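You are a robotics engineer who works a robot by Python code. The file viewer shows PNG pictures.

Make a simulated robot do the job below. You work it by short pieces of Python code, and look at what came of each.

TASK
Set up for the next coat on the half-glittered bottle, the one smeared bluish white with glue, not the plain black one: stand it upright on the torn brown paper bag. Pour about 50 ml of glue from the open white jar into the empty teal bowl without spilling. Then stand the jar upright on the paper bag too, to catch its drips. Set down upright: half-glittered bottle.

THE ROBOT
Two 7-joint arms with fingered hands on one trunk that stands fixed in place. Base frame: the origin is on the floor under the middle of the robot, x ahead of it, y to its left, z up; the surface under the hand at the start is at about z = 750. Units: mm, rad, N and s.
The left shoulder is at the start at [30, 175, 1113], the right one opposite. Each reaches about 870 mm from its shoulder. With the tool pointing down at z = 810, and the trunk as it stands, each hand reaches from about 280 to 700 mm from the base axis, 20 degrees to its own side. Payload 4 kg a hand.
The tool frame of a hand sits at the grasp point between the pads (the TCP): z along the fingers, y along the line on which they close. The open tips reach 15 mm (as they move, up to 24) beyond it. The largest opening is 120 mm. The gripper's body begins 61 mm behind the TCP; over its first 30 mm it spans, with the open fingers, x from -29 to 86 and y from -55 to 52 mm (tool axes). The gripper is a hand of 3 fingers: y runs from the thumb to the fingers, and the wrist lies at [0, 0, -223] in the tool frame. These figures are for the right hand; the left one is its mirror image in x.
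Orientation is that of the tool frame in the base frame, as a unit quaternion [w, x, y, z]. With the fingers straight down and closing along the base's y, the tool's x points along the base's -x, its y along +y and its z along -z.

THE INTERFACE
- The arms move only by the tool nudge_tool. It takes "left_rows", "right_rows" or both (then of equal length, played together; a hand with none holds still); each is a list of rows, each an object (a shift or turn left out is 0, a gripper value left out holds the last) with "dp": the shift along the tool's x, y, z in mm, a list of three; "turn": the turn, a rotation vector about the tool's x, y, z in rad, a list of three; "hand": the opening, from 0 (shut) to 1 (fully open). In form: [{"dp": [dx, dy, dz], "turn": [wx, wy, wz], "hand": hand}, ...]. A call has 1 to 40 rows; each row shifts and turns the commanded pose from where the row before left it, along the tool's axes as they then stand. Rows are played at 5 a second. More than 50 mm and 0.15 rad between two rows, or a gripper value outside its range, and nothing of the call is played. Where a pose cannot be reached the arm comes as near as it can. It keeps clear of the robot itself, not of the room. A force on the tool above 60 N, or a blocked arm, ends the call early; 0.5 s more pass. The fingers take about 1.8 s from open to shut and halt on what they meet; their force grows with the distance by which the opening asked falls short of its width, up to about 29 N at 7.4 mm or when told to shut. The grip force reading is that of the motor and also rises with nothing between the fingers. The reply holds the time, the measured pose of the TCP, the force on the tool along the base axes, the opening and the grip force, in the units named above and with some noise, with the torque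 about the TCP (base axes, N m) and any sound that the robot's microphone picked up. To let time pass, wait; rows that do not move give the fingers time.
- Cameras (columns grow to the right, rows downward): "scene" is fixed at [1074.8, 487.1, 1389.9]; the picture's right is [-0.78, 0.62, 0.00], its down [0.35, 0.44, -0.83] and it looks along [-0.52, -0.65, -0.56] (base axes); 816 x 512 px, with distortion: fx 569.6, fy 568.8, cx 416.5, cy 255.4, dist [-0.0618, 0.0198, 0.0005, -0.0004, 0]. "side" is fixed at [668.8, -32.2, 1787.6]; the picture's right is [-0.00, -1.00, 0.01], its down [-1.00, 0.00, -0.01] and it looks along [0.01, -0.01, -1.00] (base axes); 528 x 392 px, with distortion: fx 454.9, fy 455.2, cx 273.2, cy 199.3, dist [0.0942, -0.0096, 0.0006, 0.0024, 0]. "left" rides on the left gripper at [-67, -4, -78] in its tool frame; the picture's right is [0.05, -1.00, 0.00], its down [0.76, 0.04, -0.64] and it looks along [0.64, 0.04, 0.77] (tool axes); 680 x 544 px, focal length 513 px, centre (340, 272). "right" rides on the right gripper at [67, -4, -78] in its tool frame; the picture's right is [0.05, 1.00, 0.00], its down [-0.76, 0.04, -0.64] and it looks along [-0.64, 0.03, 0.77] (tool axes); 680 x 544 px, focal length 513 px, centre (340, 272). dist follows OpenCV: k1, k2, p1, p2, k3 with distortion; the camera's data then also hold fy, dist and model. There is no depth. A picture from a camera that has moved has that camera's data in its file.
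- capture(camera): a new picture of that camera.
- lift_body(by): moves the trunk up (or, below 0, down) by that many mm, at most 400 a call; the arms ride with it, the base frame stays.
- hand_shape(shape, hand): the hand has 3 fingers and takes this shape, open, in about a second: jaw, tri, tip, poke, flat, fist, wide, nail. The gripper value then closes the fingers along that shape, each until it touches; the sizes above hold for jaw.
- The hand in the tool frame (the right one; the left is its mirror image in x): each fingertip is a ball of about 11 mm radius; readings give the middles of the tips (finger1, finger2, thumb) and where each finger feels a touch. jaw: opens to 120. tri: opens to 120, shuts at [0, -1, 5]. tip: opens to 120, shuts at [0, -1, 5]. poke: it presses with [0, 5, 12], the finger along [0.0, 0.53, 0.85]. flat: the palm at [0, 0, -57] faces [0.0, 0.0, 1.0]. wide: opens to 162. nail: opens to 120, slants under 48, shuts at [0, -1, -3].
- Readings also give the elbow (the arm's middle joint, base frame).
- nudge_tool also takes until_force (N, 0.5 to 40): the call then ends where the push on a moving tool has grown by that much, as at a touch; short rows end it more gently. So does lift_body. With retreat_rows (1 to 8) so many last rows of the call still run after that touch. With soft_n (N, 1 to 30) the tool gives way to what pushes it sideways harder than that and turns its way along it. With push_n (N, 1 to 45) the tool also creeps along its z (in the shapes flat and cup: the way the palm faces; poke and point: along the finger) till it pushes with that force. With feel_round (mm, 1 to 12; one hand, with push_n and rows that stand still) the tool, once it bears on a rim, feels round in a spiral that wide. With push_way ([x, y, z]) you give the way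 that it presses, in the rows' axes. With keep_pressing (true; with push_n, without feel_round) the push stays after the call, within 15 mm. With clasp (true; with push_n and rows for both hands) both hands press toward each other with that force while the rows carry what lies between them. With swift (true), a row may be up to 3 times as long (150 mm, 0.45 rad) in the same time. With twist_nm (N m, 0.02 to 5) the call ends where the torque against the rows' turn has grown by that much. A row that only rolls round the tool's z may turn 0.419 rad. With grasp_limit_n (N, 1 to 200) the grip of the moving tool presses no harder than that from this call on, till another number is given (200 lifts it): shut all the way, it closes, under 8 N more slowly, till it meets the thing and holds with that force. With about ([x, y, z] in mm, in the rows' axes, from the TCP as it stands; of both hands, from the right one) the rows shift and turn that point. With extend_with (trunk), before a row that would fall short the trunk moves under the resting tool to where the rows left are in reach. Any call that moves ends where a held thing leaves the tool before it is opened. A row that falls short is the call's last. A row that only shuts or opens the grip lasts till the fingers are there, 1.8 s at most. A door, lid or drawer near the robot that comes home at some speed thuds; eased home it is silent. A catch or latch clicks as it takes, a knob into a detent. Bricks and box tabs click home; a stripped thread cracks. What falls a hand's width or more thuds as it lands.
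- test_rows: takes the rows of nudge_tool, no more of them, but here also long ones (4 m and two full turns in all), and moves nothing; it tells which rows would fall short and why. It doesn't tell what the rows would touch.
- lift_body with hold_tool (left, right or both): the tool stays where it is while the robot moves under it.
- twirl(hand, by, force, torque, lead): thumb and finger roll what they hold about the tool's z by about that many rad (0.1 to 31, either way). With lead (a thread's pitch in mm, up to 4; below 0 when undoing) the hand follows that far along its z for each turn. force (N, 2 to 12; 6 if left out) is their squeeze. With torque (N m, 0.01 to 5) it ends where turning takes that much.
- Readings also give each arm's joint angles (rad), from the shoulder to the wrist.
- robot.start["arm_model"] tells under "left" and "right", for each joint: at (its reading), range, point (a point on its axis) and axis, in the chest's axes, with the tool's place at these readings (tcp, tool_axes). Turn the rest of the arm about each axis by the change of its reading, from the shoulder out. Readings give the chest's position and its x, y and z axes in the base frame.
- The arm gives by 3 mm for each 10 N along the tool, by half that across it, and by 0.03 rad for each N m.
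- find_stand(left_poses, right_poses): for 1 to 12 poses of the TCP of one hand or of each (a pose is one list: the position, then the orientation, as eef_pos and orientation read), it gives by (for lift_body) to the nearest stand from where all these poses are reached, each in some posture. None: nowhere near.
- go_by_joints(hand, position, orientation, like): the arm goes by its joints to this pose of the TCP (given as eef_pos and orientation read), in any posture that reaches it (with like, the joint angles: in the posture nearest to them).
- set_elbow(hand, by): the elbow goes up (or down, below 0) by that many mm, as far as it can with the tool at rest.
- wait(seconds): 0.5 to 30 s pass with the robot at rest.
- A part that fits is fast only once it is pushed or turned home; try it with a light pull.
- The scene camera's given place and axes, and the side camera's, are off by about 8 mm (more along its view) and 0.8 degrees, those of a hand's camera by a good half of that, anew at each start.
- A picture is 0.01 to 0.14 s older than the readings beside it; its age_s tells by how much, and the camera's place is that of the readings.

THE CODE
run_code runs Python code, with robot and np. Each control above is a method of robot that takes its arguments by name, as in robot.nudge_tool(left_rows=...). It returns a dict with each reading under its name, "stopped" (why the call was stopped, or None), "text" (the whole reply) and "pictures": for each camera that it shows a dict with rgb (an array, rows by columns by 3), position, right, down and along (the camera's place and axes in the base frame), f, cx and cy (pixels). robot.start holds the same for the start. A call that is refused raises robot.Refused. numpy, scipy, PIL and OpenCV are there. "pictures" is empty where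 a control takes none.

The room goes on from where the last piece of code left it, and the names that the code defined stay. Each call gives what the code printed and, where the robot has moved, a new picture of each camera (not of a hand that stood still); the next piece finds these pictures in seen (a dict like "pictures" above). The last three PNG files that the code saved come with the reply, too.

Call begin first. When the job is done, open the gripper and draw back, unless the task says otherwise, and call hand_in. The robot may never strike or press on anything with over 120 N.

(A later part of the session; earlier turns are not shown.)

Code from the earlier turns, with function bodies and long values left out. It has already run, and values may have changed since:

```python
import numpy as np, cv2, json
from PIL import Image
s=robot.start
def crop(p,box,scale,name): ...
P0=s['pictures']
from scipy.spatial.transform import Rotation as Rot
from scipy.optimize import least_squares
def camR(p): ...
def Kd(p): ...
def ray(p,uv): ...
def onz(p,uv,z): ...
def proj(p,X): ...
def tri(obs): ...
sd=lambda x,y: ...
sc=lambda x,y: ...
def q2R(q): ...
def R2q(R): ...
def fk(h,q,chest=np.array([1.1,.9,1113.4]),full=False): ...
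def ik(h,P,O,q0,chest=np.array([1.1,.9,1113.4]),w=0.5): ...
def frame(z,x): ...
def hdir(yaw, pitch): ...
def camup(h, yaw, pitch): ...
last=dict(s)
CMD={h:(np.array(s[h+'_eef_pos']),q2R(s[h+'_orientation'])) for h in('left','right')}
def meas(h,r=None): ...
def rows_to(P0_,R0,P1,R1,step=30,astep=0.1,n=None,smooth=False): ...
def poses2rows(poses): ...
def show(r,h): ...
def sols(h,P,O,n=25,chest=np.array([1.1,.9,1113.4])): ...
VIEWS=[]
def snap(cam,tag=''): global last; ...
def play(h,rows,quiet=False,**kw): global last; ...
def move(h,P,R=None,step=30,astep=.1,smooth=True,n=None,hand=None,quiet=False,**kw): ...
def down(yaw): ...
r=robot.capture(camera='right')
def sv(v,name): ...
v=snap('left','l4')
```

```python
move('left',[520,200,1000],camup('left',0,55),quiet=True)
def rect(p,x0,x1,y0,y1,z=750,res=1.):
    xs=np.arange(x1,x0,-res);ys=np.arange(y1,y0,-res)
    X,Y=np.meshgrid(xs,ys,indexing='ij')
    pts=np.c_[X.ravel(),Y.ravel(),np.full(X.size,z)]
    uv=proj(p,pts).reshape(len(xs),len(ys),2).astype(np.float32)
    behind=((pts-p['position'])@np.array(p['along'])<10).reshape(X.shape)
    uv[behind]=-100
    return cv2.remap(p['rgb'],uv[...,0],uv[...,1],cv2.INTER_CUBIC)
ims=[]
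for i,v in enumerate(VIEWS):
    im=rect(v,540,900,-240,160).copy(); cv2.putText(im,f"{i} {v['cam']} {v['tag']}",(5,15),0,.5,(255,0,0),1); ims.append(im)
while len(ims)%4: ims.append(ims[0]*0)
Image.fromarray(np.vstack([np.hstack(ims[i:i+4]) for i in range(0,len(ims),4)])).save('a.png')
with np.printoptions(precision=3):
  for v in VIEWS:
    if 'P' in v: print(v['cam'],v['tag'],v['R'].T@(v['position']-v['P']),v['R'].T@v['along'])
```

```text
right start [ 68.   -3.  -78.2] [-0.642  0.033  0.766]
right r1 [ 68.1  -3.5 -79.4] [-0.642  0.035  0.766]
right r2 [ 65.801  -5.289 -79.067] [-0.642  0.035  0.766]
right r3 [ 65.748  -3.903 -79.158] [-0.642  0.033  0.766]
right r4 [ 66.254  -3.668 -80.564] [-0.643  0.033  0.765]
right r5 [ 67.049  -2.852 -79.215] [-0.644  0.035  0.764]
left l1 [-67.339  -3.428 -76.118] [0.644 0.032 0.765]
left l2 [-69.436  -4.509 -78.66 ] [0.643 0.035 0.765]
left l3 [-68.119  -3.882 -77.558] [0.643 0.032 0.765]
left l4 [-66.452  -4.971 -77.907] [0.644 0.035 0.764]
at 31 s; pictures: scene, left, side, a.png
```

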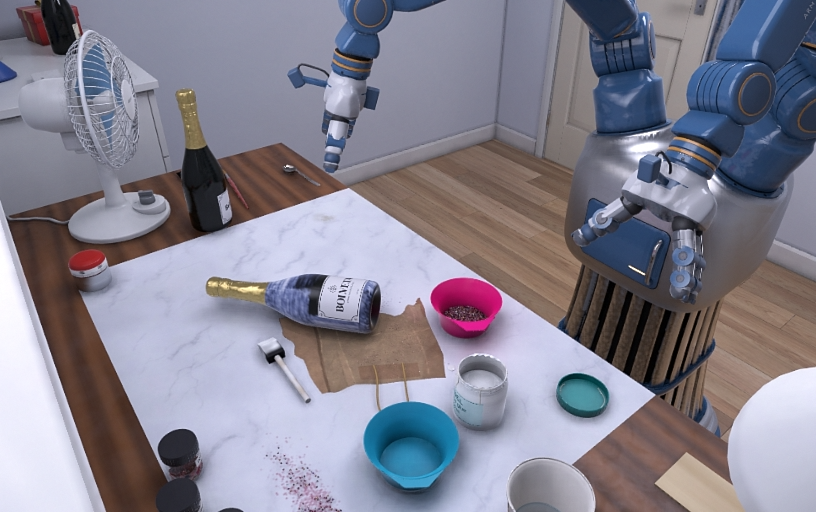

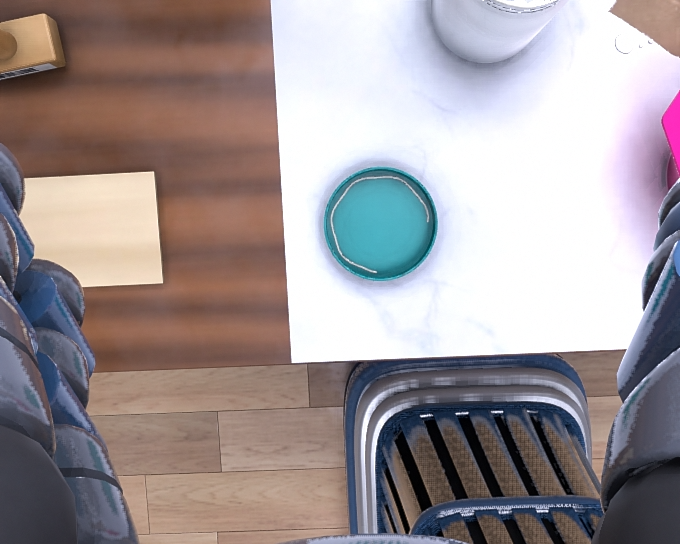

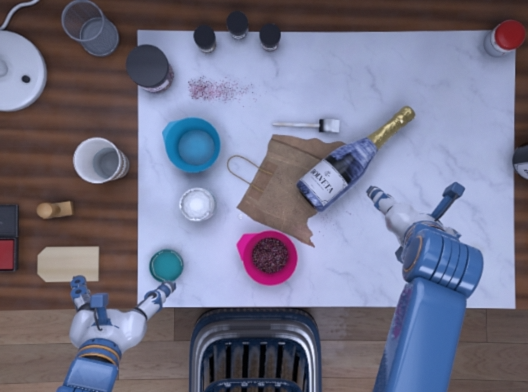

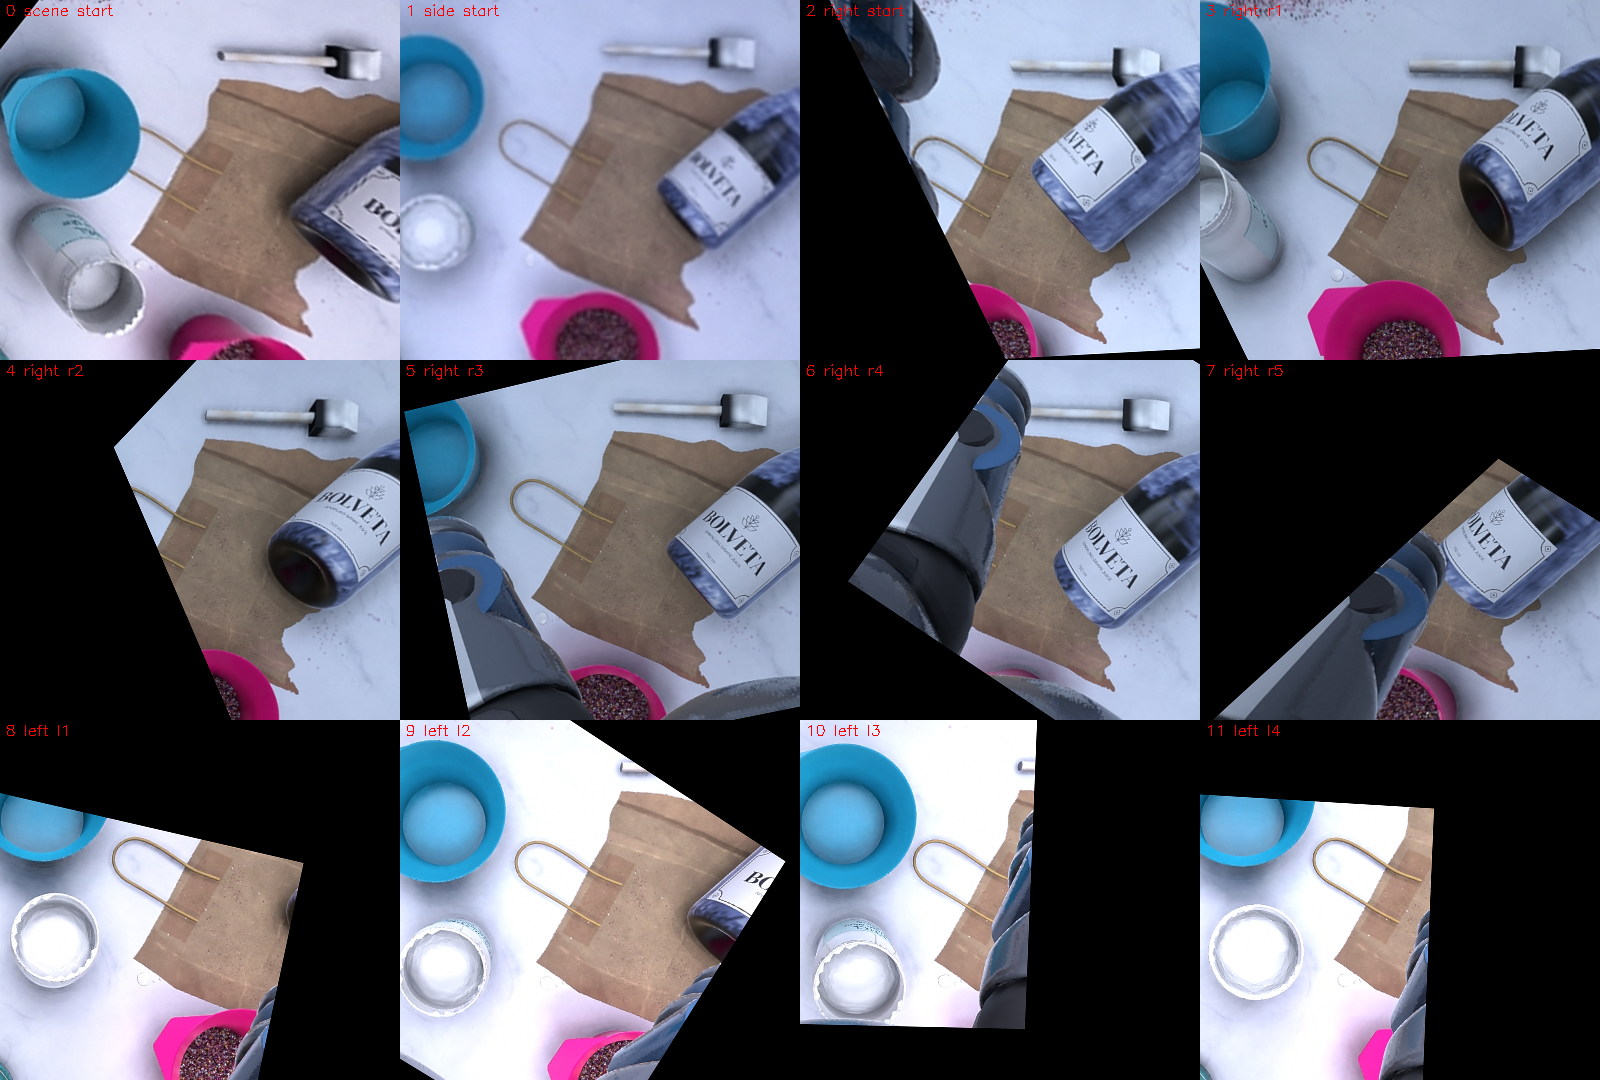

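```python
v=snap('left','l5')
RES=.5
RI=[rect(v,540,900,-240,160,res=RES) for v in VIEWS]
def g(im): 
    a=cv2.cvtColor(im,cv2.COLOR_RGB2GRAY).astype(np.float32); return cv2.GaussianBlur(a,(0,0),1.2)
GI=[g(i) for i in RI]
feat=dict(A=(133,237),B=(213,72),C=(295,325),H1=(212,162),H2=(190,203),AP=(114,130),N1=(288,277),N2=(262,80),X1=(186,146),X2=(165,187))
OBS=[]
for nm,(u,w) in feat.items():
    u,w=int(u/RES),int(w/RES);hs=26 if nm not in('AP',) else 36
    T=GI[5][w-hs:w+hs+1,u-hs:u+hs+1];line=[]
    for i,G in enumerate(GI):
        m=36;Wd=G[max(0,w-hs-m):w+hs+m+1,u-hs-m:u+hs+m+1]
        c=cv2.matchTemplate(Wd,T,cv2.TM_CCOEFF_NORMED);_,mx,_,loc=cv2.minMaxLoc(c)
        du,dw=loc[0]-m,loc[1]-m
        if mx>(.9 if nm not in('H1','H2') else .75) and abs(du)<m and abs(dw)<m:
            X=np.array([900-(w+dw)*RES,160-(u+du)*RES,750]);OBS.append((i,nm,proj(VIEWS[i],X)[0]));line.append(f"{i}:{-dw*RES:.0f},{-du*RES:.0f}({mx:.2f})")
    print(nm,' '.join(line))
crop(VIEWS[12],(0,140,340,380),3,'a.png')
crop(VIEWS[1],(20,220,200,330),6,'b.png')
crop(VIEWS[0],(540,350,816,512),4,'c.png')
```

```text
A 2:-16,2(1.00) 5:0,0(1.00)
B 0:-8,-6(0.99) 1:-2,11(0.99) 4:-8,8(1.00) 5:0,0(1.00) 9:0,-8(1.00) 10:1,-6(1.00) 11:2,-4(0.91)
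C 5:0,0(1.00) 9:3,-6(1.00)
H1 0:-10,-7(0.87) 1:-1,10(0.88) 2:-14,4(0.92) 3:-14,5(0.88) 4:-4,8(0.94) 5:0,0(1.00) 6:-4,-4(0.96) 7:12,1(1.00) 8:4,-6(0.92) 9:-2,-9(0.96)
H2 0:-8,-4(0.87) 1:-1,11(0.86) 2:-14,2(0.87) 3:-15,4(0.84) 5:0,0(1.00) 8:2,-5(0.86) 9:-3,-8(0.93) 11:1,-6(0.86) 12:-11,17(0.95)
AP 1:-1,12(0.96) 5:0,0(1.00) 8:1,-1(0.97) 9:-2,-4(0.97) 11:0,-2(0.94)
N1 0:-8,-3(0.99) 1:-2,11(0.99) 2:-16,2(1.00) 3:-17,6(1.00) 4:-6,10(1.00) 5:0,0(1.00) 6:-4,-6(1.00) 7:-4,-8(1.00) 8:13,-8(1.00)
N2 0:-8,-6(1.00) 1:-2,10(0.99) 4:-8,9(1.00) 5:0,0(1.00) 6:-4,-4(1.00) 7:-14,-10(1.00) 9:2,7(0.96) 11:5,12(0.98)
X1 0:-7,-2(0.92) 1:-1,11(0.98) 2:-17,0(0.97) 4:-6,8(0.96) 5:0,0(1.00) 7:-12,-14(1.00) 9:-2,-6(0.97) 10:-0,-4(0.94)
X2 0:-6,-0(0.99) 1:-2,12(0.98) 2:-17,-0(0.99) 3:-18,4(0.97) 5:0,0(1.00) 7:-4,0(1.00) 8:1,-2(0.95) 9:-2,-6(0.99) 10:-1,-4(0.98) 11:0,-3(0.95)
at 31 s; pictures: a.png, b.png, c.png
```

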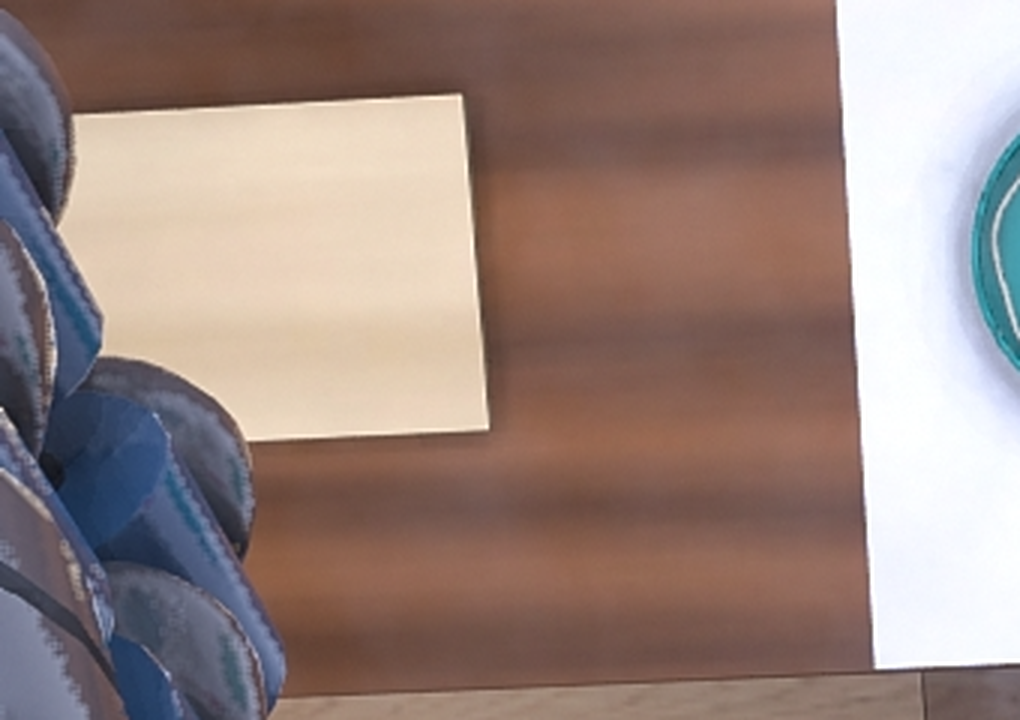

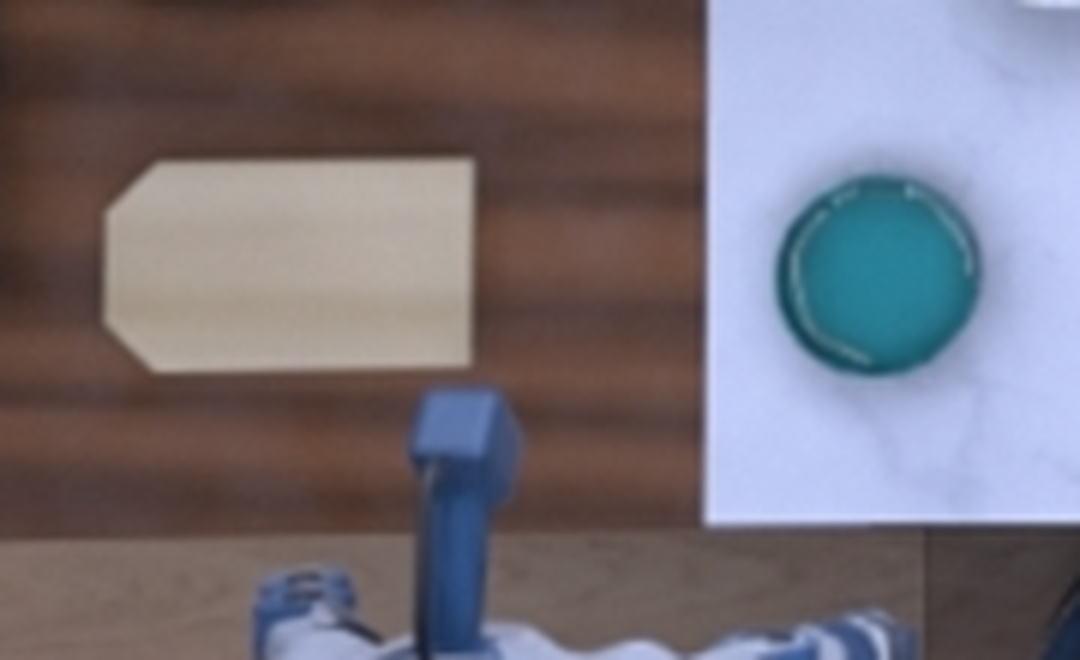

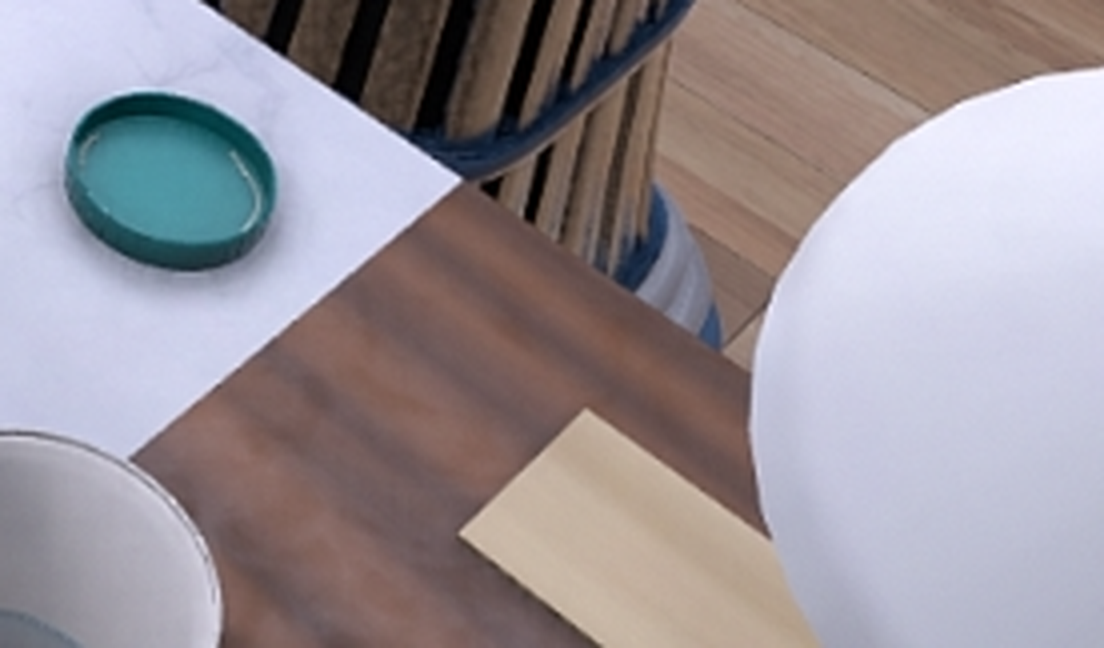

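```python
off={0:(-8,-4),1:(-2,11),2:(-16,2),3:(-16,5),4:(-6,9),5:(0,0),6:(-4,-5),7:(-5,-8),8:(2,-3),9:(-2,-6),10:(0,-4),11:(0,-3)}
vis=dict(A=[0,1,3,5,8,9,10,11],B=[0,1,2,3,4,5,9,10],C=[0,1,2,3,4,5,6,7],H1=[0,1,2,3,4,5,6,8,9,11],H2=[0,1,2,3,4,5,8,9,11],AP=[1,3,5,8,9,10,11],N1=[0,1,2,3,4,5,6,7],N2=[0,1,2,3,4,5,6],X1=[0,1,2,3,4,5,8,9,10,11],X2=[0,1,3,5,8,9,10,11])
OBS=[]
for nm,(u,w) in feat.items():
    u,w=int(u/RES),int(w/RES);hs=22 if nm not in('AP',) else 36
    T=GI[5][w-hs:w+hs+1,u-hs:u+hs+1].astype(np.float32);line=[]
    for i in vis[nm]:
        G=GI[i];m=12;w0=w-int(off[i][0]/RES);u0=u-int(off[i][1]/RES)
        c=np.zeros((2*m+1,2*m+1));Tn=(T-T.mean())/T.std()
        for a_ in range(-m,m+1):
            for b_ in range(-m,m+1):
                W_=G[w0+a_-hs:w0+a_+hs+1,u0+b_-hs:u0+b_+hs+1];c[a_+m,b_+m]=np.mean(Tn*(W_-W_.mean()))/(W_.std()+1e-3)
        a_,b_=np.unravel_index(c.argmax(),c.shape);mx=c.max()
        if 0<a_<2*m and 0<b_<2*m and mx>.8:
            da=(c[a_-1,b_]-c[a_+1,b_])/(2*(c[a_-1,b_]-2*mx+c[a_+1,b_]));db=(c[a_,b_-1]-c[a_,b_+1])/(2*(c[a_,b_-1]-2*mx+c[a_,b_+1]))
            ww,uu=w0+a_-m+da,u0+b_-m+db
            X=np.array([900-ww*RES,160-uu*RES,750]);OBS.append((i,nm,proj(VIEWS[i],X)[0]));line.append(f"{i}:{(w-ww)*RES:.0f},{(u-uu)*RES:.0f}({mx:.2f})")
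    print(nm,' '.join(line))
px=lambda x0,y0,k,x,y:np.array([x0+x/k-.5,y0+y/k-.5])
OBS+=[(12,'M',px(0,140,3,875,668)),(1,'M',px(20,220,6,706,524)),(0,'M',px(540,350,4,463,180)),
      (12,'T1',px(0,140,3,462,94)),(1,'T1',px(20,220,6,475,158)),(0,'T1',px(540,350,4,459,535)),
      (12,'T2',px(0,140,3,489,430)),(1,'T2',px(20,220,6,472,367)),(0,'T2',px(540,350,4,586,407))]
cams=['scene','side','right','left']
def corr(p,c6):
    R=camR(p);q=dict(p)
    q['position']=np.array(p['position'])+R.T@c6[:3]
    R2=Rot.from_rotvec(np.array(c6[3:6])/1000).as_matrix()@R
    q['right'],q['down'],q['along']=R2;return q
def BA(OBS,VIEWS,plane):
    names=sorted({o[1] for o in OBS})
    X0=np.array([tri([(VIEWS[i],uv) for i,n,uv in OBS if n==nm])[0] for nm in names])
    nv=len(VIEWS)
    def un(x): return x[:24].reshape(4,6),x[24:24+6*nv].reshape(nv,6),x[24+6*nv:-1].reshape(-1,3),x[-1]
    def f(x):
        cc,vv,X,zt=un(x);r=[]
        Vs=[corr(v,cc[cams.index(v['cam'])]+(vv[i] if v['cam'] in('left','right') else 0)) for i,v in enumerate(VIEWS)]
        for i,n,uv in OBS: r+=list((proj(Vs[i],X[names.index(n)])[0]-uv)/.5)
        r+=list((cc/np.array([[6,6,10,10,10,10]]*2+[[3.5,3.5,5,6,6,6]]*2)).ravel())
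        r+=list((vv/np.array([.7,.7,.7,1.5,1.5,1.5])).ravel())
        r+=[(X[names.index(n),2]-zt-dz)/sg for n,(dz,sg) in plane.items() if n in names]+[(zt-750)/4]
        return np.array(r)
    r=least_squares(f,np.r_[np.zeros(24+6*nv),X0.ravel(),750],loss='soft_l1',max_nfev=30)
    cc,vv,X,zt=un(r.x)
    print('rms px',np.sqrt(np.mean((r.fun[:2*len(OBS)]*.5)**2)),'table',zt);print(cc)
    return cc,vv,dict(zip(names,X)),zt
plane={n:(1,.7) for n in['A','B','C','N1','N2']};plane.update(M=(0,.5),H1=(2,1),H2=(2,1),AP=(2,1),X1=(1.5,1),X2=(1.5,1),T1=(3,2),T2=(3,2))
CC,VV,PT,ZT=BA(OBS,VIEWS,plane)
print(VV);print(PT)
```

```text
A 0:-7,0(0.96) 1:-2,12(0.94) 3:-17,4(0.96) 5:-0,-0(1.00) 8:-1,-2(0.96) 9:-4,-5(0.95) 10:-2,-3(0.96) 11:-2,-2(0.96)
B 0:-8,-6(0.99) 1:-1,11(0.99) 2:-18,1(1.00) 3:-19,5(1.00) 4:-8,8(1.00) 5:-0,-0(1.00) 9:-0,-7(1.00) 10:1,-6(1.00)
C 0:-9,-3(0.88) 1:-3,11(0.87) 2:-17,1(0.90) 3:-18,5(0.91) 4:-8,8(0.82) 5:0,0(1.00) 6:-3,-6(0.89) 7:-4,-9(0.89)
H1 0:-10,-7(0.86) 1:-1,11(0.88) 2:-14,3(0.91) 3:-14,5(0.88) 4:-5,8(0.94) 5:-0,-0(1.00) 6:-4,-3(0.96) 8:3,-6(0.91) 9:-2,-9(0.95) 11:3,-7(0.82)
H2 0:-8,-4(0.89) 1:-1,11(0.87) 2:-14,2(0.86) 3:-15,4(0.85) 4:-5,8(0.89) 5:0,-0(1.00) 8:2,-5(0.85) 9:-3,-7(0.94) 11:1,-6(0.85)
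AP 1:-1,12(0.96) 3:-18,3(0.97) 5:0,-0(1.00) 8:1,-1(0.97) 9:-2,-4(0.97) 11:1,-2(0.94)
N1 0:-9,-3(0.99) 1:-2,11(0.98) 2:-16,2(1.00) 3:-17,6(1.00) 4:-7,11(1.00) 5:0,-0(1.00) 6:-4,-5(1.00) 7:-5,-9(1.00)
N2 0:-9,-6(1.00) 1:-2,12(0.99) 2:-18,2(1.00) 3:-18,5(1.00) 4:-8,9(1.00) 5:0,0(1.00) 6:-4,-3(1.00)
X1 0:-7,-2(0.92) 1:-1,11(0.98) 2:-17,0(0.96) 3:-18,4(0.93) 4:-6,8(0.95) 5:0,0(1.00) 8:2,-3(0.88) 9:-2,-6(0.96) 10:-0,-4(0.93) 11:1,-4(0.87)
X2 0:-7,-1(0.98) 1:-1,11(0.98) 3:-18,4(0.96) 5:0,0(1.00) 8:1,-2(0.94) 9:-3,-5(0.98) 10:-1,-3(0.98) 11:0,-3(0.93)
rms px 0.3097477959405513 table 747.7833905109076
[[-2.8  3.7  6.9  0.4 -3.8 10.9]
 [ 2.5  1.5 -2.1  4.8 -6.6  1.9]
 [-4.9  2.  -0.7 12.1 -3.3  2.9]
 [-2.2  6.1  6.5  3.4  1.6 -3.8]]
[[ 0.  -0.   0.   0.  -0.   0. ]
 [-0.  -0.  -0.  -0.  -0.   0. ]
 [ 0.1  0.  -0.2 -0.1 -0.2 -0.5]
 [-0.1  0.4  0.8  0.  -0.   0.4]
 [-0.4 -0.4  0.1 -0.3  0.3 -0.2]
 [ 0.2  0.2 -0.3  0.7 -0.3  1. ]
 [ 0.3 -0.3 -0.1 -0.2 -0.6 -0.6]
 [-0.3  0.2 -0.2  0.2  0.6  0.2]
 [ 0.7  0.1 -0.3 -0.1 -0.8 -0.6]
 [ 0.   0.2  0.6  0.7  0.   0.7]
 [-0.2 -0.1 -0.  -0.1  0.3  0.1]
 [-0.3 -0.2 -0.1 -0.5  0.3 -0.5]
 [-0.2  0.2 -0.   0.2  0.3  0.1]]
{'A': array([654.6,  29.6, 748.2]), 'AP': array([762.1,  48.6, 748.6]), 'B': array([819.9, -50.9, 750.9]), 'C': array([ 565.4, -134.6,  747.8]), 'H1': array([730.5, -50.3, 753.7]), 'H2': array([689.9, -28.4, 751.3]), 'M': array([430.1, 251.6, 747.8]), 'N1': array([ 614.6, -126.6,  748.1]), 'N2': array([812.3, -99.6, 750.9]), 'T1': array([567.1, 337.4, 750.5]), 'T2': array([490.5, 337.1, 751.2]), 'X1': array([746.5, -23.9, 749.3]), 'X2': array([705.4,  -2.7, 748.3])}
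at 31 s; pictures: none, as the robot has not moved
```

```python
def cv_(v,cam=None): return corr(v,CC[cams.index(cam or v['cam'])])
VC=[corr(v,CC[cams.index(v['cam'])]+VV[i]) for i,v in enumerate(VIEWS)]
def linedist(o,v,p,a):
    n=np.cross(v,a);return abs((o-p)@n)/np.linalg.norm(n)
# body edges
E=[(6,(227,335)),(6,(243,285)),(6,(258,236)),(6,(362,385)),(6,(378,335)),(6,(394,287)),(5,(358,265)),(5,(455,213)),(5,(425,393)),(5,(520,340)),(7,(190,175)),(7,(203,100)),(7,(35,140)),(7,(41,40)),(4,(312,215)),(4,(345,290)),(4,(435,185)),(4,(450,260))]
cap=tri([(VC[1],sd(1160,165)),(VC[0],sc(88,168)),(VC[2],(296,303)),(VC[4],(436,411))]);print('cap',cap)
def f(x):
    p=np.array([x[0],-160,x[1]]);a=hdir(x[2],0)
    return [linedist(*ray(VC[i],uv),p,a)-x[3] for i,uv in E]+[np.linalg.norm(np.cross(cap[0]-p,a))*.7,(x[1]-x[3]-ZT-1)*.7]
r=least_squares(f,[720,792,-50,42]);print(r.x,r.fun)
bp=np.array([r.x[0],-160,r.x[1]]);ba=hdir(r.x[2],0);br=r.x[3]
def circle(c,a,rad,n=72):
    a=np.array(a,float);u=np.cross(a,[.1,.2,1.3] if abs(a[2])<.9 else [1,0,0]);u/=np.linalg.norm(u);w=np.cross(a,u)
    t=np.linspace(0,2*np.pi,n);return np.array(c)+rad*(np.outer(np.cos(t),u)+np.outer(np.sin(t),w))
def overlay(v,curves,box=None,k=2,col=(255,255,0),dots=False):
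    box=box or (0,0,v['rgb'].shape[1],v['rgb'].shape[0])
    im=np.array(Image.fromarray(v['rgb']).crop(box).resize((int((box[2]-box[0])*k),int((box[3]-box[1])*k)),Image.LANCZOS))
    for c in curves:
        uv=(proj(v,c)-box[:2]+.5)*k-.5
        if dots:
            for p_ in uv: cv2.circle(im,(int(round(p_[0])),int(round(p_[1]))),1,col,-1)
        else: cv2.polylines(im,[np.round(uv*16).astype(np.int32)],False,col,1,cv2.LINE_AA,4)
    return im
base=bp+ba*(-58)
cur=[circle(base+ba*t,ba,br) for t in(0,50,100,120,140)]+[np.array([base,base+ba*297])]
Image.fromarray(overlay(VC[6],cur,(150,0,500,480),2)).save('a.png')
Image.fromarray(overlay(VC[5],cur,(280,100,680,440),2)).save('b.png')
Image.fromarray(overlay(VC[0],cur,(190,240,410,360),4)).save('c.png')
print(base,ba.tolist(),(cap[0]-base)@ba)
```

```text
cap (array([ 865.1, -351.3,  789.7]), [array([-0.2, -0.1]), array([ 0.7, -0.4]), array([-1.3, -0.4]), array([ 1.7, -0.3])])
[701.1 790.2 -49.3  43.9] [ 0.2 -0.8 -1.3  0.6  0.8  1.4  0.   0.1 -0.5 -1.2  1.2  0.4  0.1  0.1 -0.4 -1.8  1.7  0.8  0.5 -1.7]
[ 663.3 -116.   790.2] [0.6521573209992688, -0.7580836554543678, -0.0] 309.9483410026508
at 31 s; pictures: a.png, b.png, c.png
```

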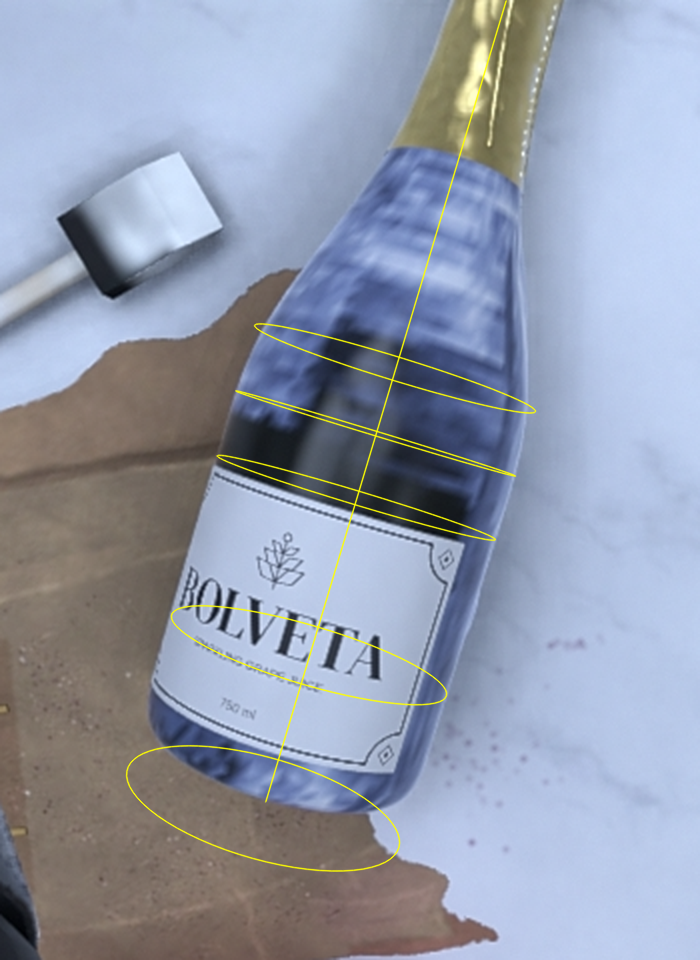

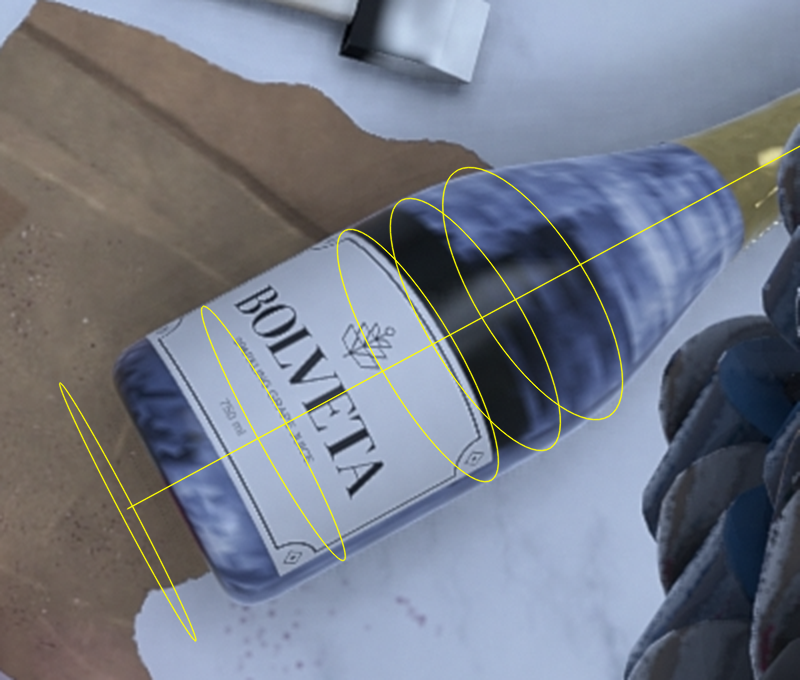

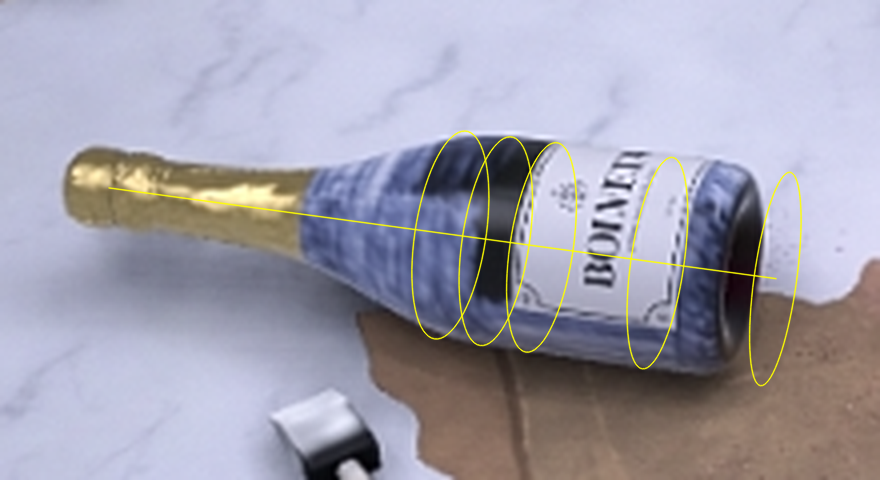

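```python
base=bp+ba*(-42); base[2]=793; print(base)
move('left',[500,230,1080],camup('left',0,55),quiet=True)
move('right',[590,-330,1020],down(-20),quiet=True)
def lift(by,**kw):
    global last
    z0=last['chest position'][2]
    r=robot.lift_body(by=by,**kw);last=r
    for h in('left','right'):
        if kw.get('hold_tool') not in(h,'both'): CMD[h]=(CMD[h][0]+[0,0,r['chest position'][2]-z0],CMD[h][1])
    print('lift',r['stopped'],r['chest position'],[ (meas(h)[0]-CMD[h][0]) for h in('left','right')]);return r
lift(-100)
move('right',[590,-330,785],down(-20))
r=move('right',[590,-330,758],down(-20),step=1.5,smooth=False,until_force=2)
print(r['text'])
P,R=meas('right');print([P+R@np.array(t) for t in r['right_fingertips']])
```

```text
[ 673.7 -128.2  793. ]
lift None [1.4, 0.1, 1012.6] [array([0. , 0.7, 2.5]), array([-0.5,  0.8,  0.2])]
right t 37.9 stop None pos [ 589.5 -329.   784.7] z [0.001, -0.004, -1.0] x [0.939, -0.344, 0.003]
   F [-0.8, 0.3, -0.1] T [0.0, -0.01, -0.03] open 119.7 gf 0.0 q [-0.14, 1.101, -0.836, 1.126, 0.454, 1.021, 1.41] elbow [337.0, -204.1, 1139.6] chest [1.5, 0.1, 1012.5]
   err [-0.5  1.  -0.3] [-0.25, -0.07, -0.15]
right t 41.6 stop stopped in row 16 (right hand): the force on the tool changed by as much as was asked; the commanded pose now lies on the row's line, as far along as the tool got pos [ 589.9 -329.3  764.8] z [0.001, -0.006, -1.0] x [0.939, -0.344, 0.003]
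   F [-0.4, 0.0, 1.9] T [-0.04, -0.01, -0.02] open 119.7 gf 0.0 q [-0.119, 1.133, -0.82, 1.124, 0.463, 0.988, 1.405] elbow [345.2, -206.6, 1125.2] chest [1.4, 0.2, 1012.5]
time: 41.6
left_eef_pos: [500.1, 231.2, 979.1]
left_orientation: [0.302, -0.001, 0.953, 0.0]
left_contact_force: [-0.2, -1.3, 0.9]
left_wrist_torque: [-0.02, 0.01, 0.01]
left_opening: 119.9
left_gripper_force: 0.1
left_shape: jaw
left_fingertips: [[-14.9, 71.3, 5.0], [15.1, 71.4, 4.7], [-0.4, -72.0, 3.4]]
left_joint angles: [-0.602, 0.166, -0.661, 2.117, -0.599, 0.304, 1.962]
left_elbow: [109.2, 259.6, 1325.6]
right_eef_pos: [589.9, -329.3, 764.8]
right_orientation: [0.003, 0.985, -0.175, 0.001]
right_contact_force: [-0.4, 0.0, 1.9]
right_wrist_torque: [-0.04, -0.01, -0.02]
right_opening: 119.
   err [-0.1  0.7  6.8] [-0.36, -0.05, -0.15]
time: 41.6
left_eef_pos: [500.1, 231.2, 979.1]
left_orientation: [0.302, -0.001, 0.953, 0.0]
left_contact_force: [-0.2, -1.3, 0.9]
left_wrist_torque: [-0.02, 0.01, 0.01]
left_opening: 119.9
left_gripper_force: 0.1
left_shape: jaw
left_fingertips: [[-14.9, 71.3, 5.0], [15.1, 71.4, 4.7], [-0.4, -72.0, 3.4]]
left_joint angles: [-0.602, 0.166, -0.661, 2.117, -0.599, 0.304, 1.962]
left_elbow: [109.2, 259.6, 1325.6]
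right_eef_pos: [589.9, -329.3, 764.8]
right_orientation: [0.003, 0.985, -0.175, 0.001]
right_contact_force: [-0.4, 0.0, 1.9]
right_wrist_torque: [-0.04, -0.01, -0.02]
right_opening: 119.7
right_gripper_force: 0.0
right_shape: jaw
right_fingertips: [[14.9, 69.9, 4.9], [-14.5, 70.0, 5.7], [0.2, -71.5, 3.1]]
right_touch: [[14.3, 70.2, 15.2], [-14.6, 70.0, 15.1], [0.6, -72.6, 13.4]]
right_joint angles: [-0.119, 1.133, -0.82, 1.124, 0.463, 0.988, 1.405]
right_elbow: [345.2, -206.6, 1125.2]
right joints allow a turn about the tool's z of: [1.745, -5.061]
trunk travel left (down, up): [-75.0, 465.0]
chest position: [1.4, 0.2, 1012.5]
chest axes: [[1.0, 0.0, -0.0003], [0.0, 1.0, -0.0001], [0.0003, 0.0001, 1.0]]
stopped in row 16 (right hand): the force on the tool changed by as much as was asked; the commanded pose now lies on the row's line, as far along as the tool got
[array([ 579.8, -400.1,  760.3]), array([ 552.2, -390.1,  759.4]), array([ 614.7, -262.3,  761.3])]
at 42 s; pictures: scene, right, left, side
```

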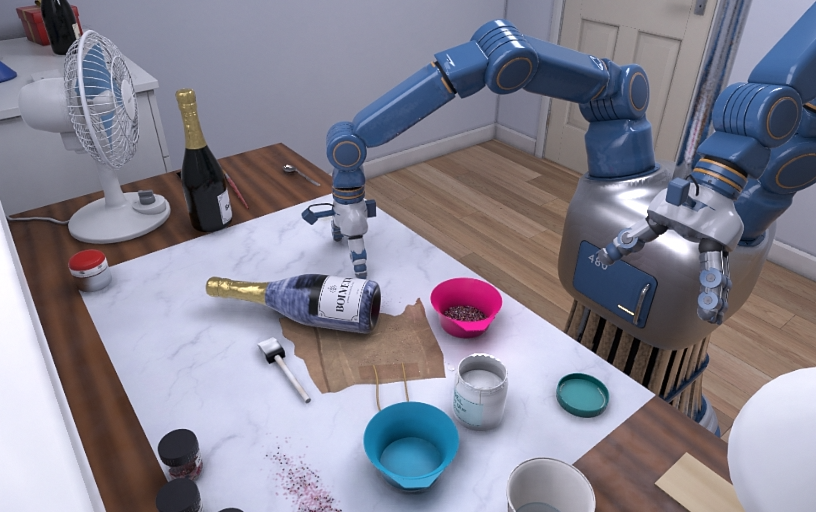

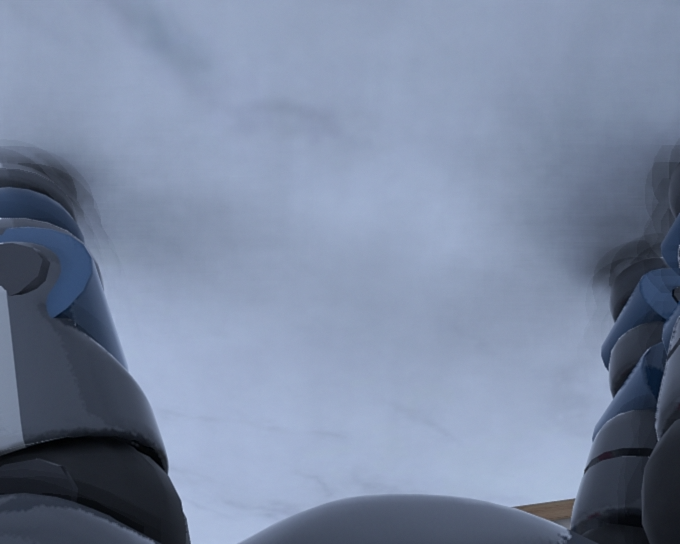

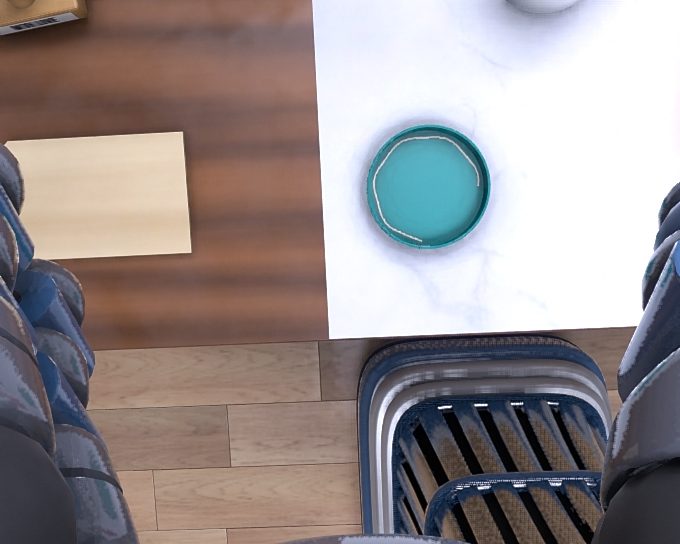

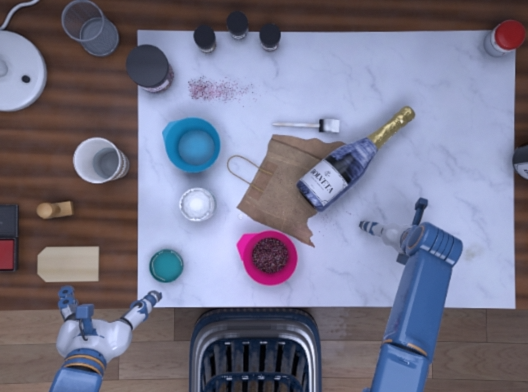

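```python
CMD['right']=(np.array([590,-330,764.5]),down(-20))
def move(h,P,R=None,step=30,astep=.1,smooth=True,n=None,hand=None,quiet=False,**kw):
    P0_,R0=CMD[h]; R=R0 if R is None else R; P=np.array(P,float)
    rows=rows_to(P0_,R0,P,R,step,astep,n,smooth)
    if hand is not None: rows[0]['hand']=hand
    r=play(h,rows,quiet,**kw)
    Pm,Rm=meas(h,r)
    if r['stopped']:
        d=P-P0_
        if 'on the row' in r['stopped'] and np.linalg.norm(d)>1:
            t=np.clip((Pm-P0_)@d/(d@d),0,1);CMD[h]=(P0_+t*d,R0@Rot.from_rotvec(t*Rot.from_matrix(R0.T@R).as_rotvec()).as_matrix())
        else: CMD[h]=(Pm,Rm)
    else: CMD[h]=(P,R)
    if not quiet: print('   err',Pm-CMD[h][0],np.round(np.degrees(Rot.from_matrix(Rm@CMD[h][1].T).as_rotvec()),2).tolist(),'touch',r.get(h+'_touch'))
    return r
import inspect
def BA(OBS,VIEWS,plane):
    names=sorted({o[1] for o in OBS})
    X0=np.array([tri([(VIEWS[i],uv) for i,n,uv in OBS if n==nm])[0] for nm in names]);nv=len(VIEWS)
    def un(x): return x[:24].reshape(4,6),x[24:24+6*nv].reshape(nv,6),x[24+6*nv:-1].reshape(-1,3),x[-1]
    def f(x):
        cc,vv,X,zt=un(x);r=[]
        Vs=[corr(v,cc[cams.index(v['cam'])]+(vv[i] if v['cam'] in('left','right') else 0)) for i,v in enumerate(VIEWS)]
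        for i,n,uv in OBS: r+=list((proj(Vs[i],X[names.index(n)])[0]-uv)/.5)
        r+=list((cc/np.array([[6,6,10,10,10,10]]*2+[[3.5,3.5,5,6,6,6]]*2)).ravel())
        r+=list((vv/np.array([.7,.7,.7,1.5,1.5,1.5])).ravel())
        r+=[(X[names.index(n),2]-zt-dz)/sg for n,(dz,sg) in plane.items() if n in names]+[(zt-749.8)/.3]
        return np.array(r)
    r=least_squares(f,np.r_[np.zeros(24+6*nv),X0.ravel(),750],loss='soft_l1',max_nfev=20)
    cc,vv,X,zt=un(r.x)
    print('rms px',np.sqrt(np.mean((r.fun[:2*len(OBS)]*.5)**2)),'table',zt);print(cc)
    return cc,vv,dict(zip(names,X)),zt
move('right',[590,-330,900],down(-35),quiet=True)
CC,VV,PT,ZT=BA(OBS,VIEWS,plane);print(PT)
VC=[corr(v,CC[cams.index(v['cam'])]+VV[i]) for i,v in enumerate(VIEWS)]
cap=tri([(VC[1],sd(1160,165)),(VC[0],sc(88,168)),(VC[2],(296,303)),(VC[4],(436,411))])
r=least_squares(f,[720,792,-50,42]);print(r.x,cap[0])
bp=np.array([r.x[0],-160,794]);ba=hdir(r.x[2],0);base=bp-42*ba
bn=np.cross([0,0,1],ba)
def lean(a,pitch,roll):
    n=np.cross([0,0,1],a);p,ro=np.radians([pitch,roll])
    return frame(np.cos(p)*(np.sin(ro)*n-np.cos(ro)*np.array([0,0,1]))+np.sin(p)*a,a)
Rg=lean(ba,15,15);Pg=base+ba*90-3*Rg[:,2]
print(Pg,np.linalg.norm(Pg-223*Rg[:,2]-[30,-175,1012]))
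Ppre=Pg-Rg[:,2]*85
print(robot.test_rows(right_rows=rows_to(*CMD['right'],Ppre,Rg,n=2)+rows_to(Ppre,Rg,Pg,Rg,n=2)+rows_to(Pg,Rg,Pg+[0,0,40],Rg,n=2))['text'])
```

```text
rms px 0.3103816103303281 table 749.7568531896204
[[-2.6  2.3  7.4  0.2 -3.9 11. ]
 [ 2.5  1.6 -2.4  5.1 -6.6  1.9]
 [-4.9  2.6 -1.9 12.5 -3.3  3.1]
 [-2.   6.5  5.1  3.3  1.2 -3.9]]
{'A': array([654.3,  29.4, 750.1]), 'AP': array([761.5,  48.4, 750.5]), 'B': array([819.3, -51. , 752.9]), 'C': array([ 565.2, -134.5,  749.6]), 'H1': array([730. , -50.4, 755.5]), 'H2': array([689.5, -28.4, 753.2]), 'M': array([430.1, 251.1, 749.7]), 'N1': array([ 614.2, -126.6,  749.9]), 'N2': array([811.7, -99.5, 752.8]), 'T1': array([566.9, 336.8, 752.4]), 'T2': array([490.4, 336.4, 753.2]), 'X1': array([746. , -24. , 751.2]), 'X2': array([704.9,  -2.8, 750.2])}
[700.8 792.1 -49.3  43.8] [ 864.4 -350.9  791.7]
[ 731.  -196.3  796.8] 621.3064119160239
every row is in reach
right fingertips at the last pose, as now bent (base frame): [[689.0, -252.0, 818.0], [671.0, -228.0, 811.0], [783.0, -150.0, 853.0]]
at 44 s; pictures: scene, right, side
```

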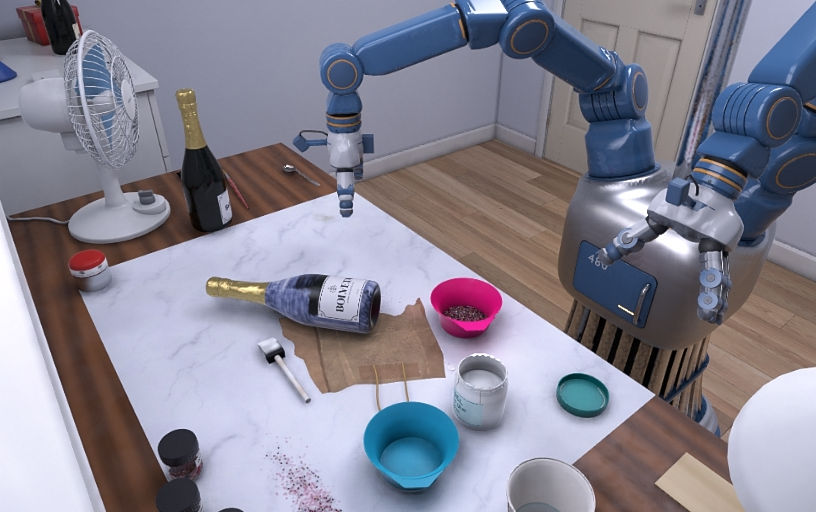

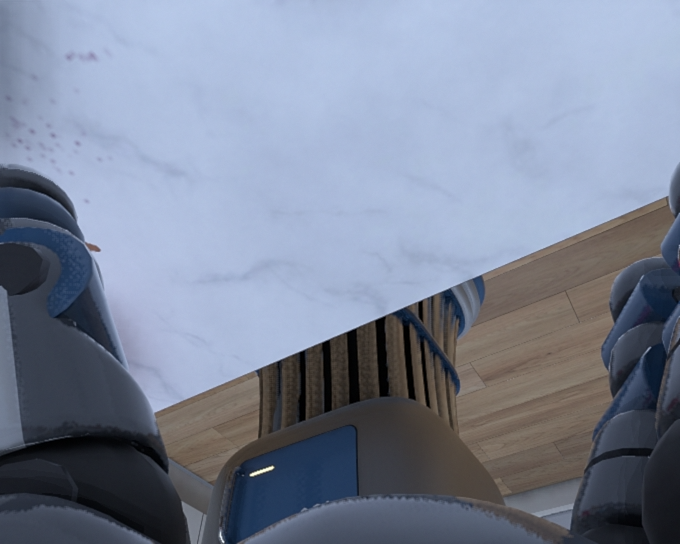

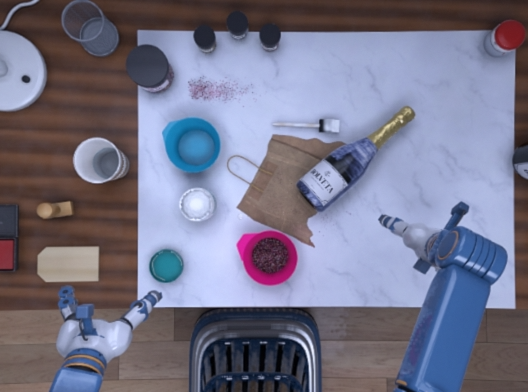

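```python
move('right',Ppre+[0,0,15],Rg)
move('right',Ppre,Rg)
v=cv_(snap('right','pre'))
cur=[circle(base+ba*t,ba,44) for t in(3,50,90)]+[np.array([base,base+ba*297])]
Image.fromarray(overlay(v,cur,None,1.3)).save('a.png')
def mean_ft(h,T=3):
    global last
    r=robot.wait(seconds=T);last=r
    return np.array(r[h+'_contact_force']),np.array(r[h+'_wrist_torque'])
with np.printoptions(precision=3): print(mean_ft('right'))
print(last['text'])
```

```text
right t 46.1 stop None pos [ 699.7 -191.7  889.4] z [0.357, -0.033, -0.934] x [0.582, -0.774, 0.25]
   F [0.7, 0.6, -0.3] T [0.0, 0.01, 0.0] open 119.7 gf 0.1 q [-0.419, 1.124, -0.946, 0.998, 0.576, 0.894, 2.164] elbow [323.7, -126.6, 1163.0] chest [1.5, 0.1, 1012.5]
   err [-0.9  1.8 -1.7] [-0.07, 0.09, 0.17] touch None
right t 46.8 stop None pos [ 699.9 -192.4  875. ] z [0.357, -0.033, -0.934] x [0.582, -0.774, 0.25]
   F [0.4, 0.7, -0.6] T [0.03, 0.03, 0.0] open 119.7 gf 0.1 q [-0.414, 1.14, -0.934, 1.014, 0.583, 0.862, 2.157] elbow [325.9, -123.5, 1158.7] chest [1.5, 0.2, 1012.5]
   err [-0.7  1.1 -1.1] [-0.07, 0.09, 0.17] touch None
(array([-0.3,  0. ,  0.5]), array([ 0.  ,  0.01, -0.05]))
time: 49.8
left_eef_pos: [500.2, 231.1, 979.1]
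left_orientation: [0.302, -0.001, 0.953, 0.0]
left_contact_force: [-0.3, 0.5, 0.2]
left_mean force: [0.17, 0.08, -0.1]
left_wrist_torque: [0.0, -0.02, -0.03]
left_opening: 119.9
left_gripper_force: 0.0
left_shape: jaw
left_fingertips: [[-14.9, 71.3, 5.0], [15.1, 71.4, 4.7], [-0.4, -72.0, 3.4]]
left_joint angles: [-0.602, 0.166, -0.661, 2.117, -0.599, 0.304, 1.962]
left_elbow: [109.2, 259.6, 1325.6]
right_eef_pos: [700.0, -192.3, 874.9]
right_orientation: [-0.063, 0.887, -0.424, 0.171]
right_contact_force: [-0.3, 0.0, 0.5]
right_mean force: [-0.05, -0.09, 0.08]
right_wrist_torque: [0.0, 0.01, -0.05]
right_opening: 119.7
right_gripper_force: 0.1
right_shape: jaw
right_fingertips: [[14.9, 69.9, 4.9], [-14.5, 70.0, 5.7], [0.2, -71.5, 3.1]]
right_joint angles: [-0.414, 1.14, -0.934, 1.014, 0.583, 0.862, 2.157]
right_elbow: [325.9, -123.5, 1158.7]
trunk travel left (down, up): [-75.0, 465.0]
chest position: [1.5, 0.1, 1012.5]
chest axes: [[1.0, 0.0, -0.0004], [0.0, 1.0, 0.0], [0.0004, 0.0, 1.0]]
at 50 s; pictures: scene, right, side, a.png
```

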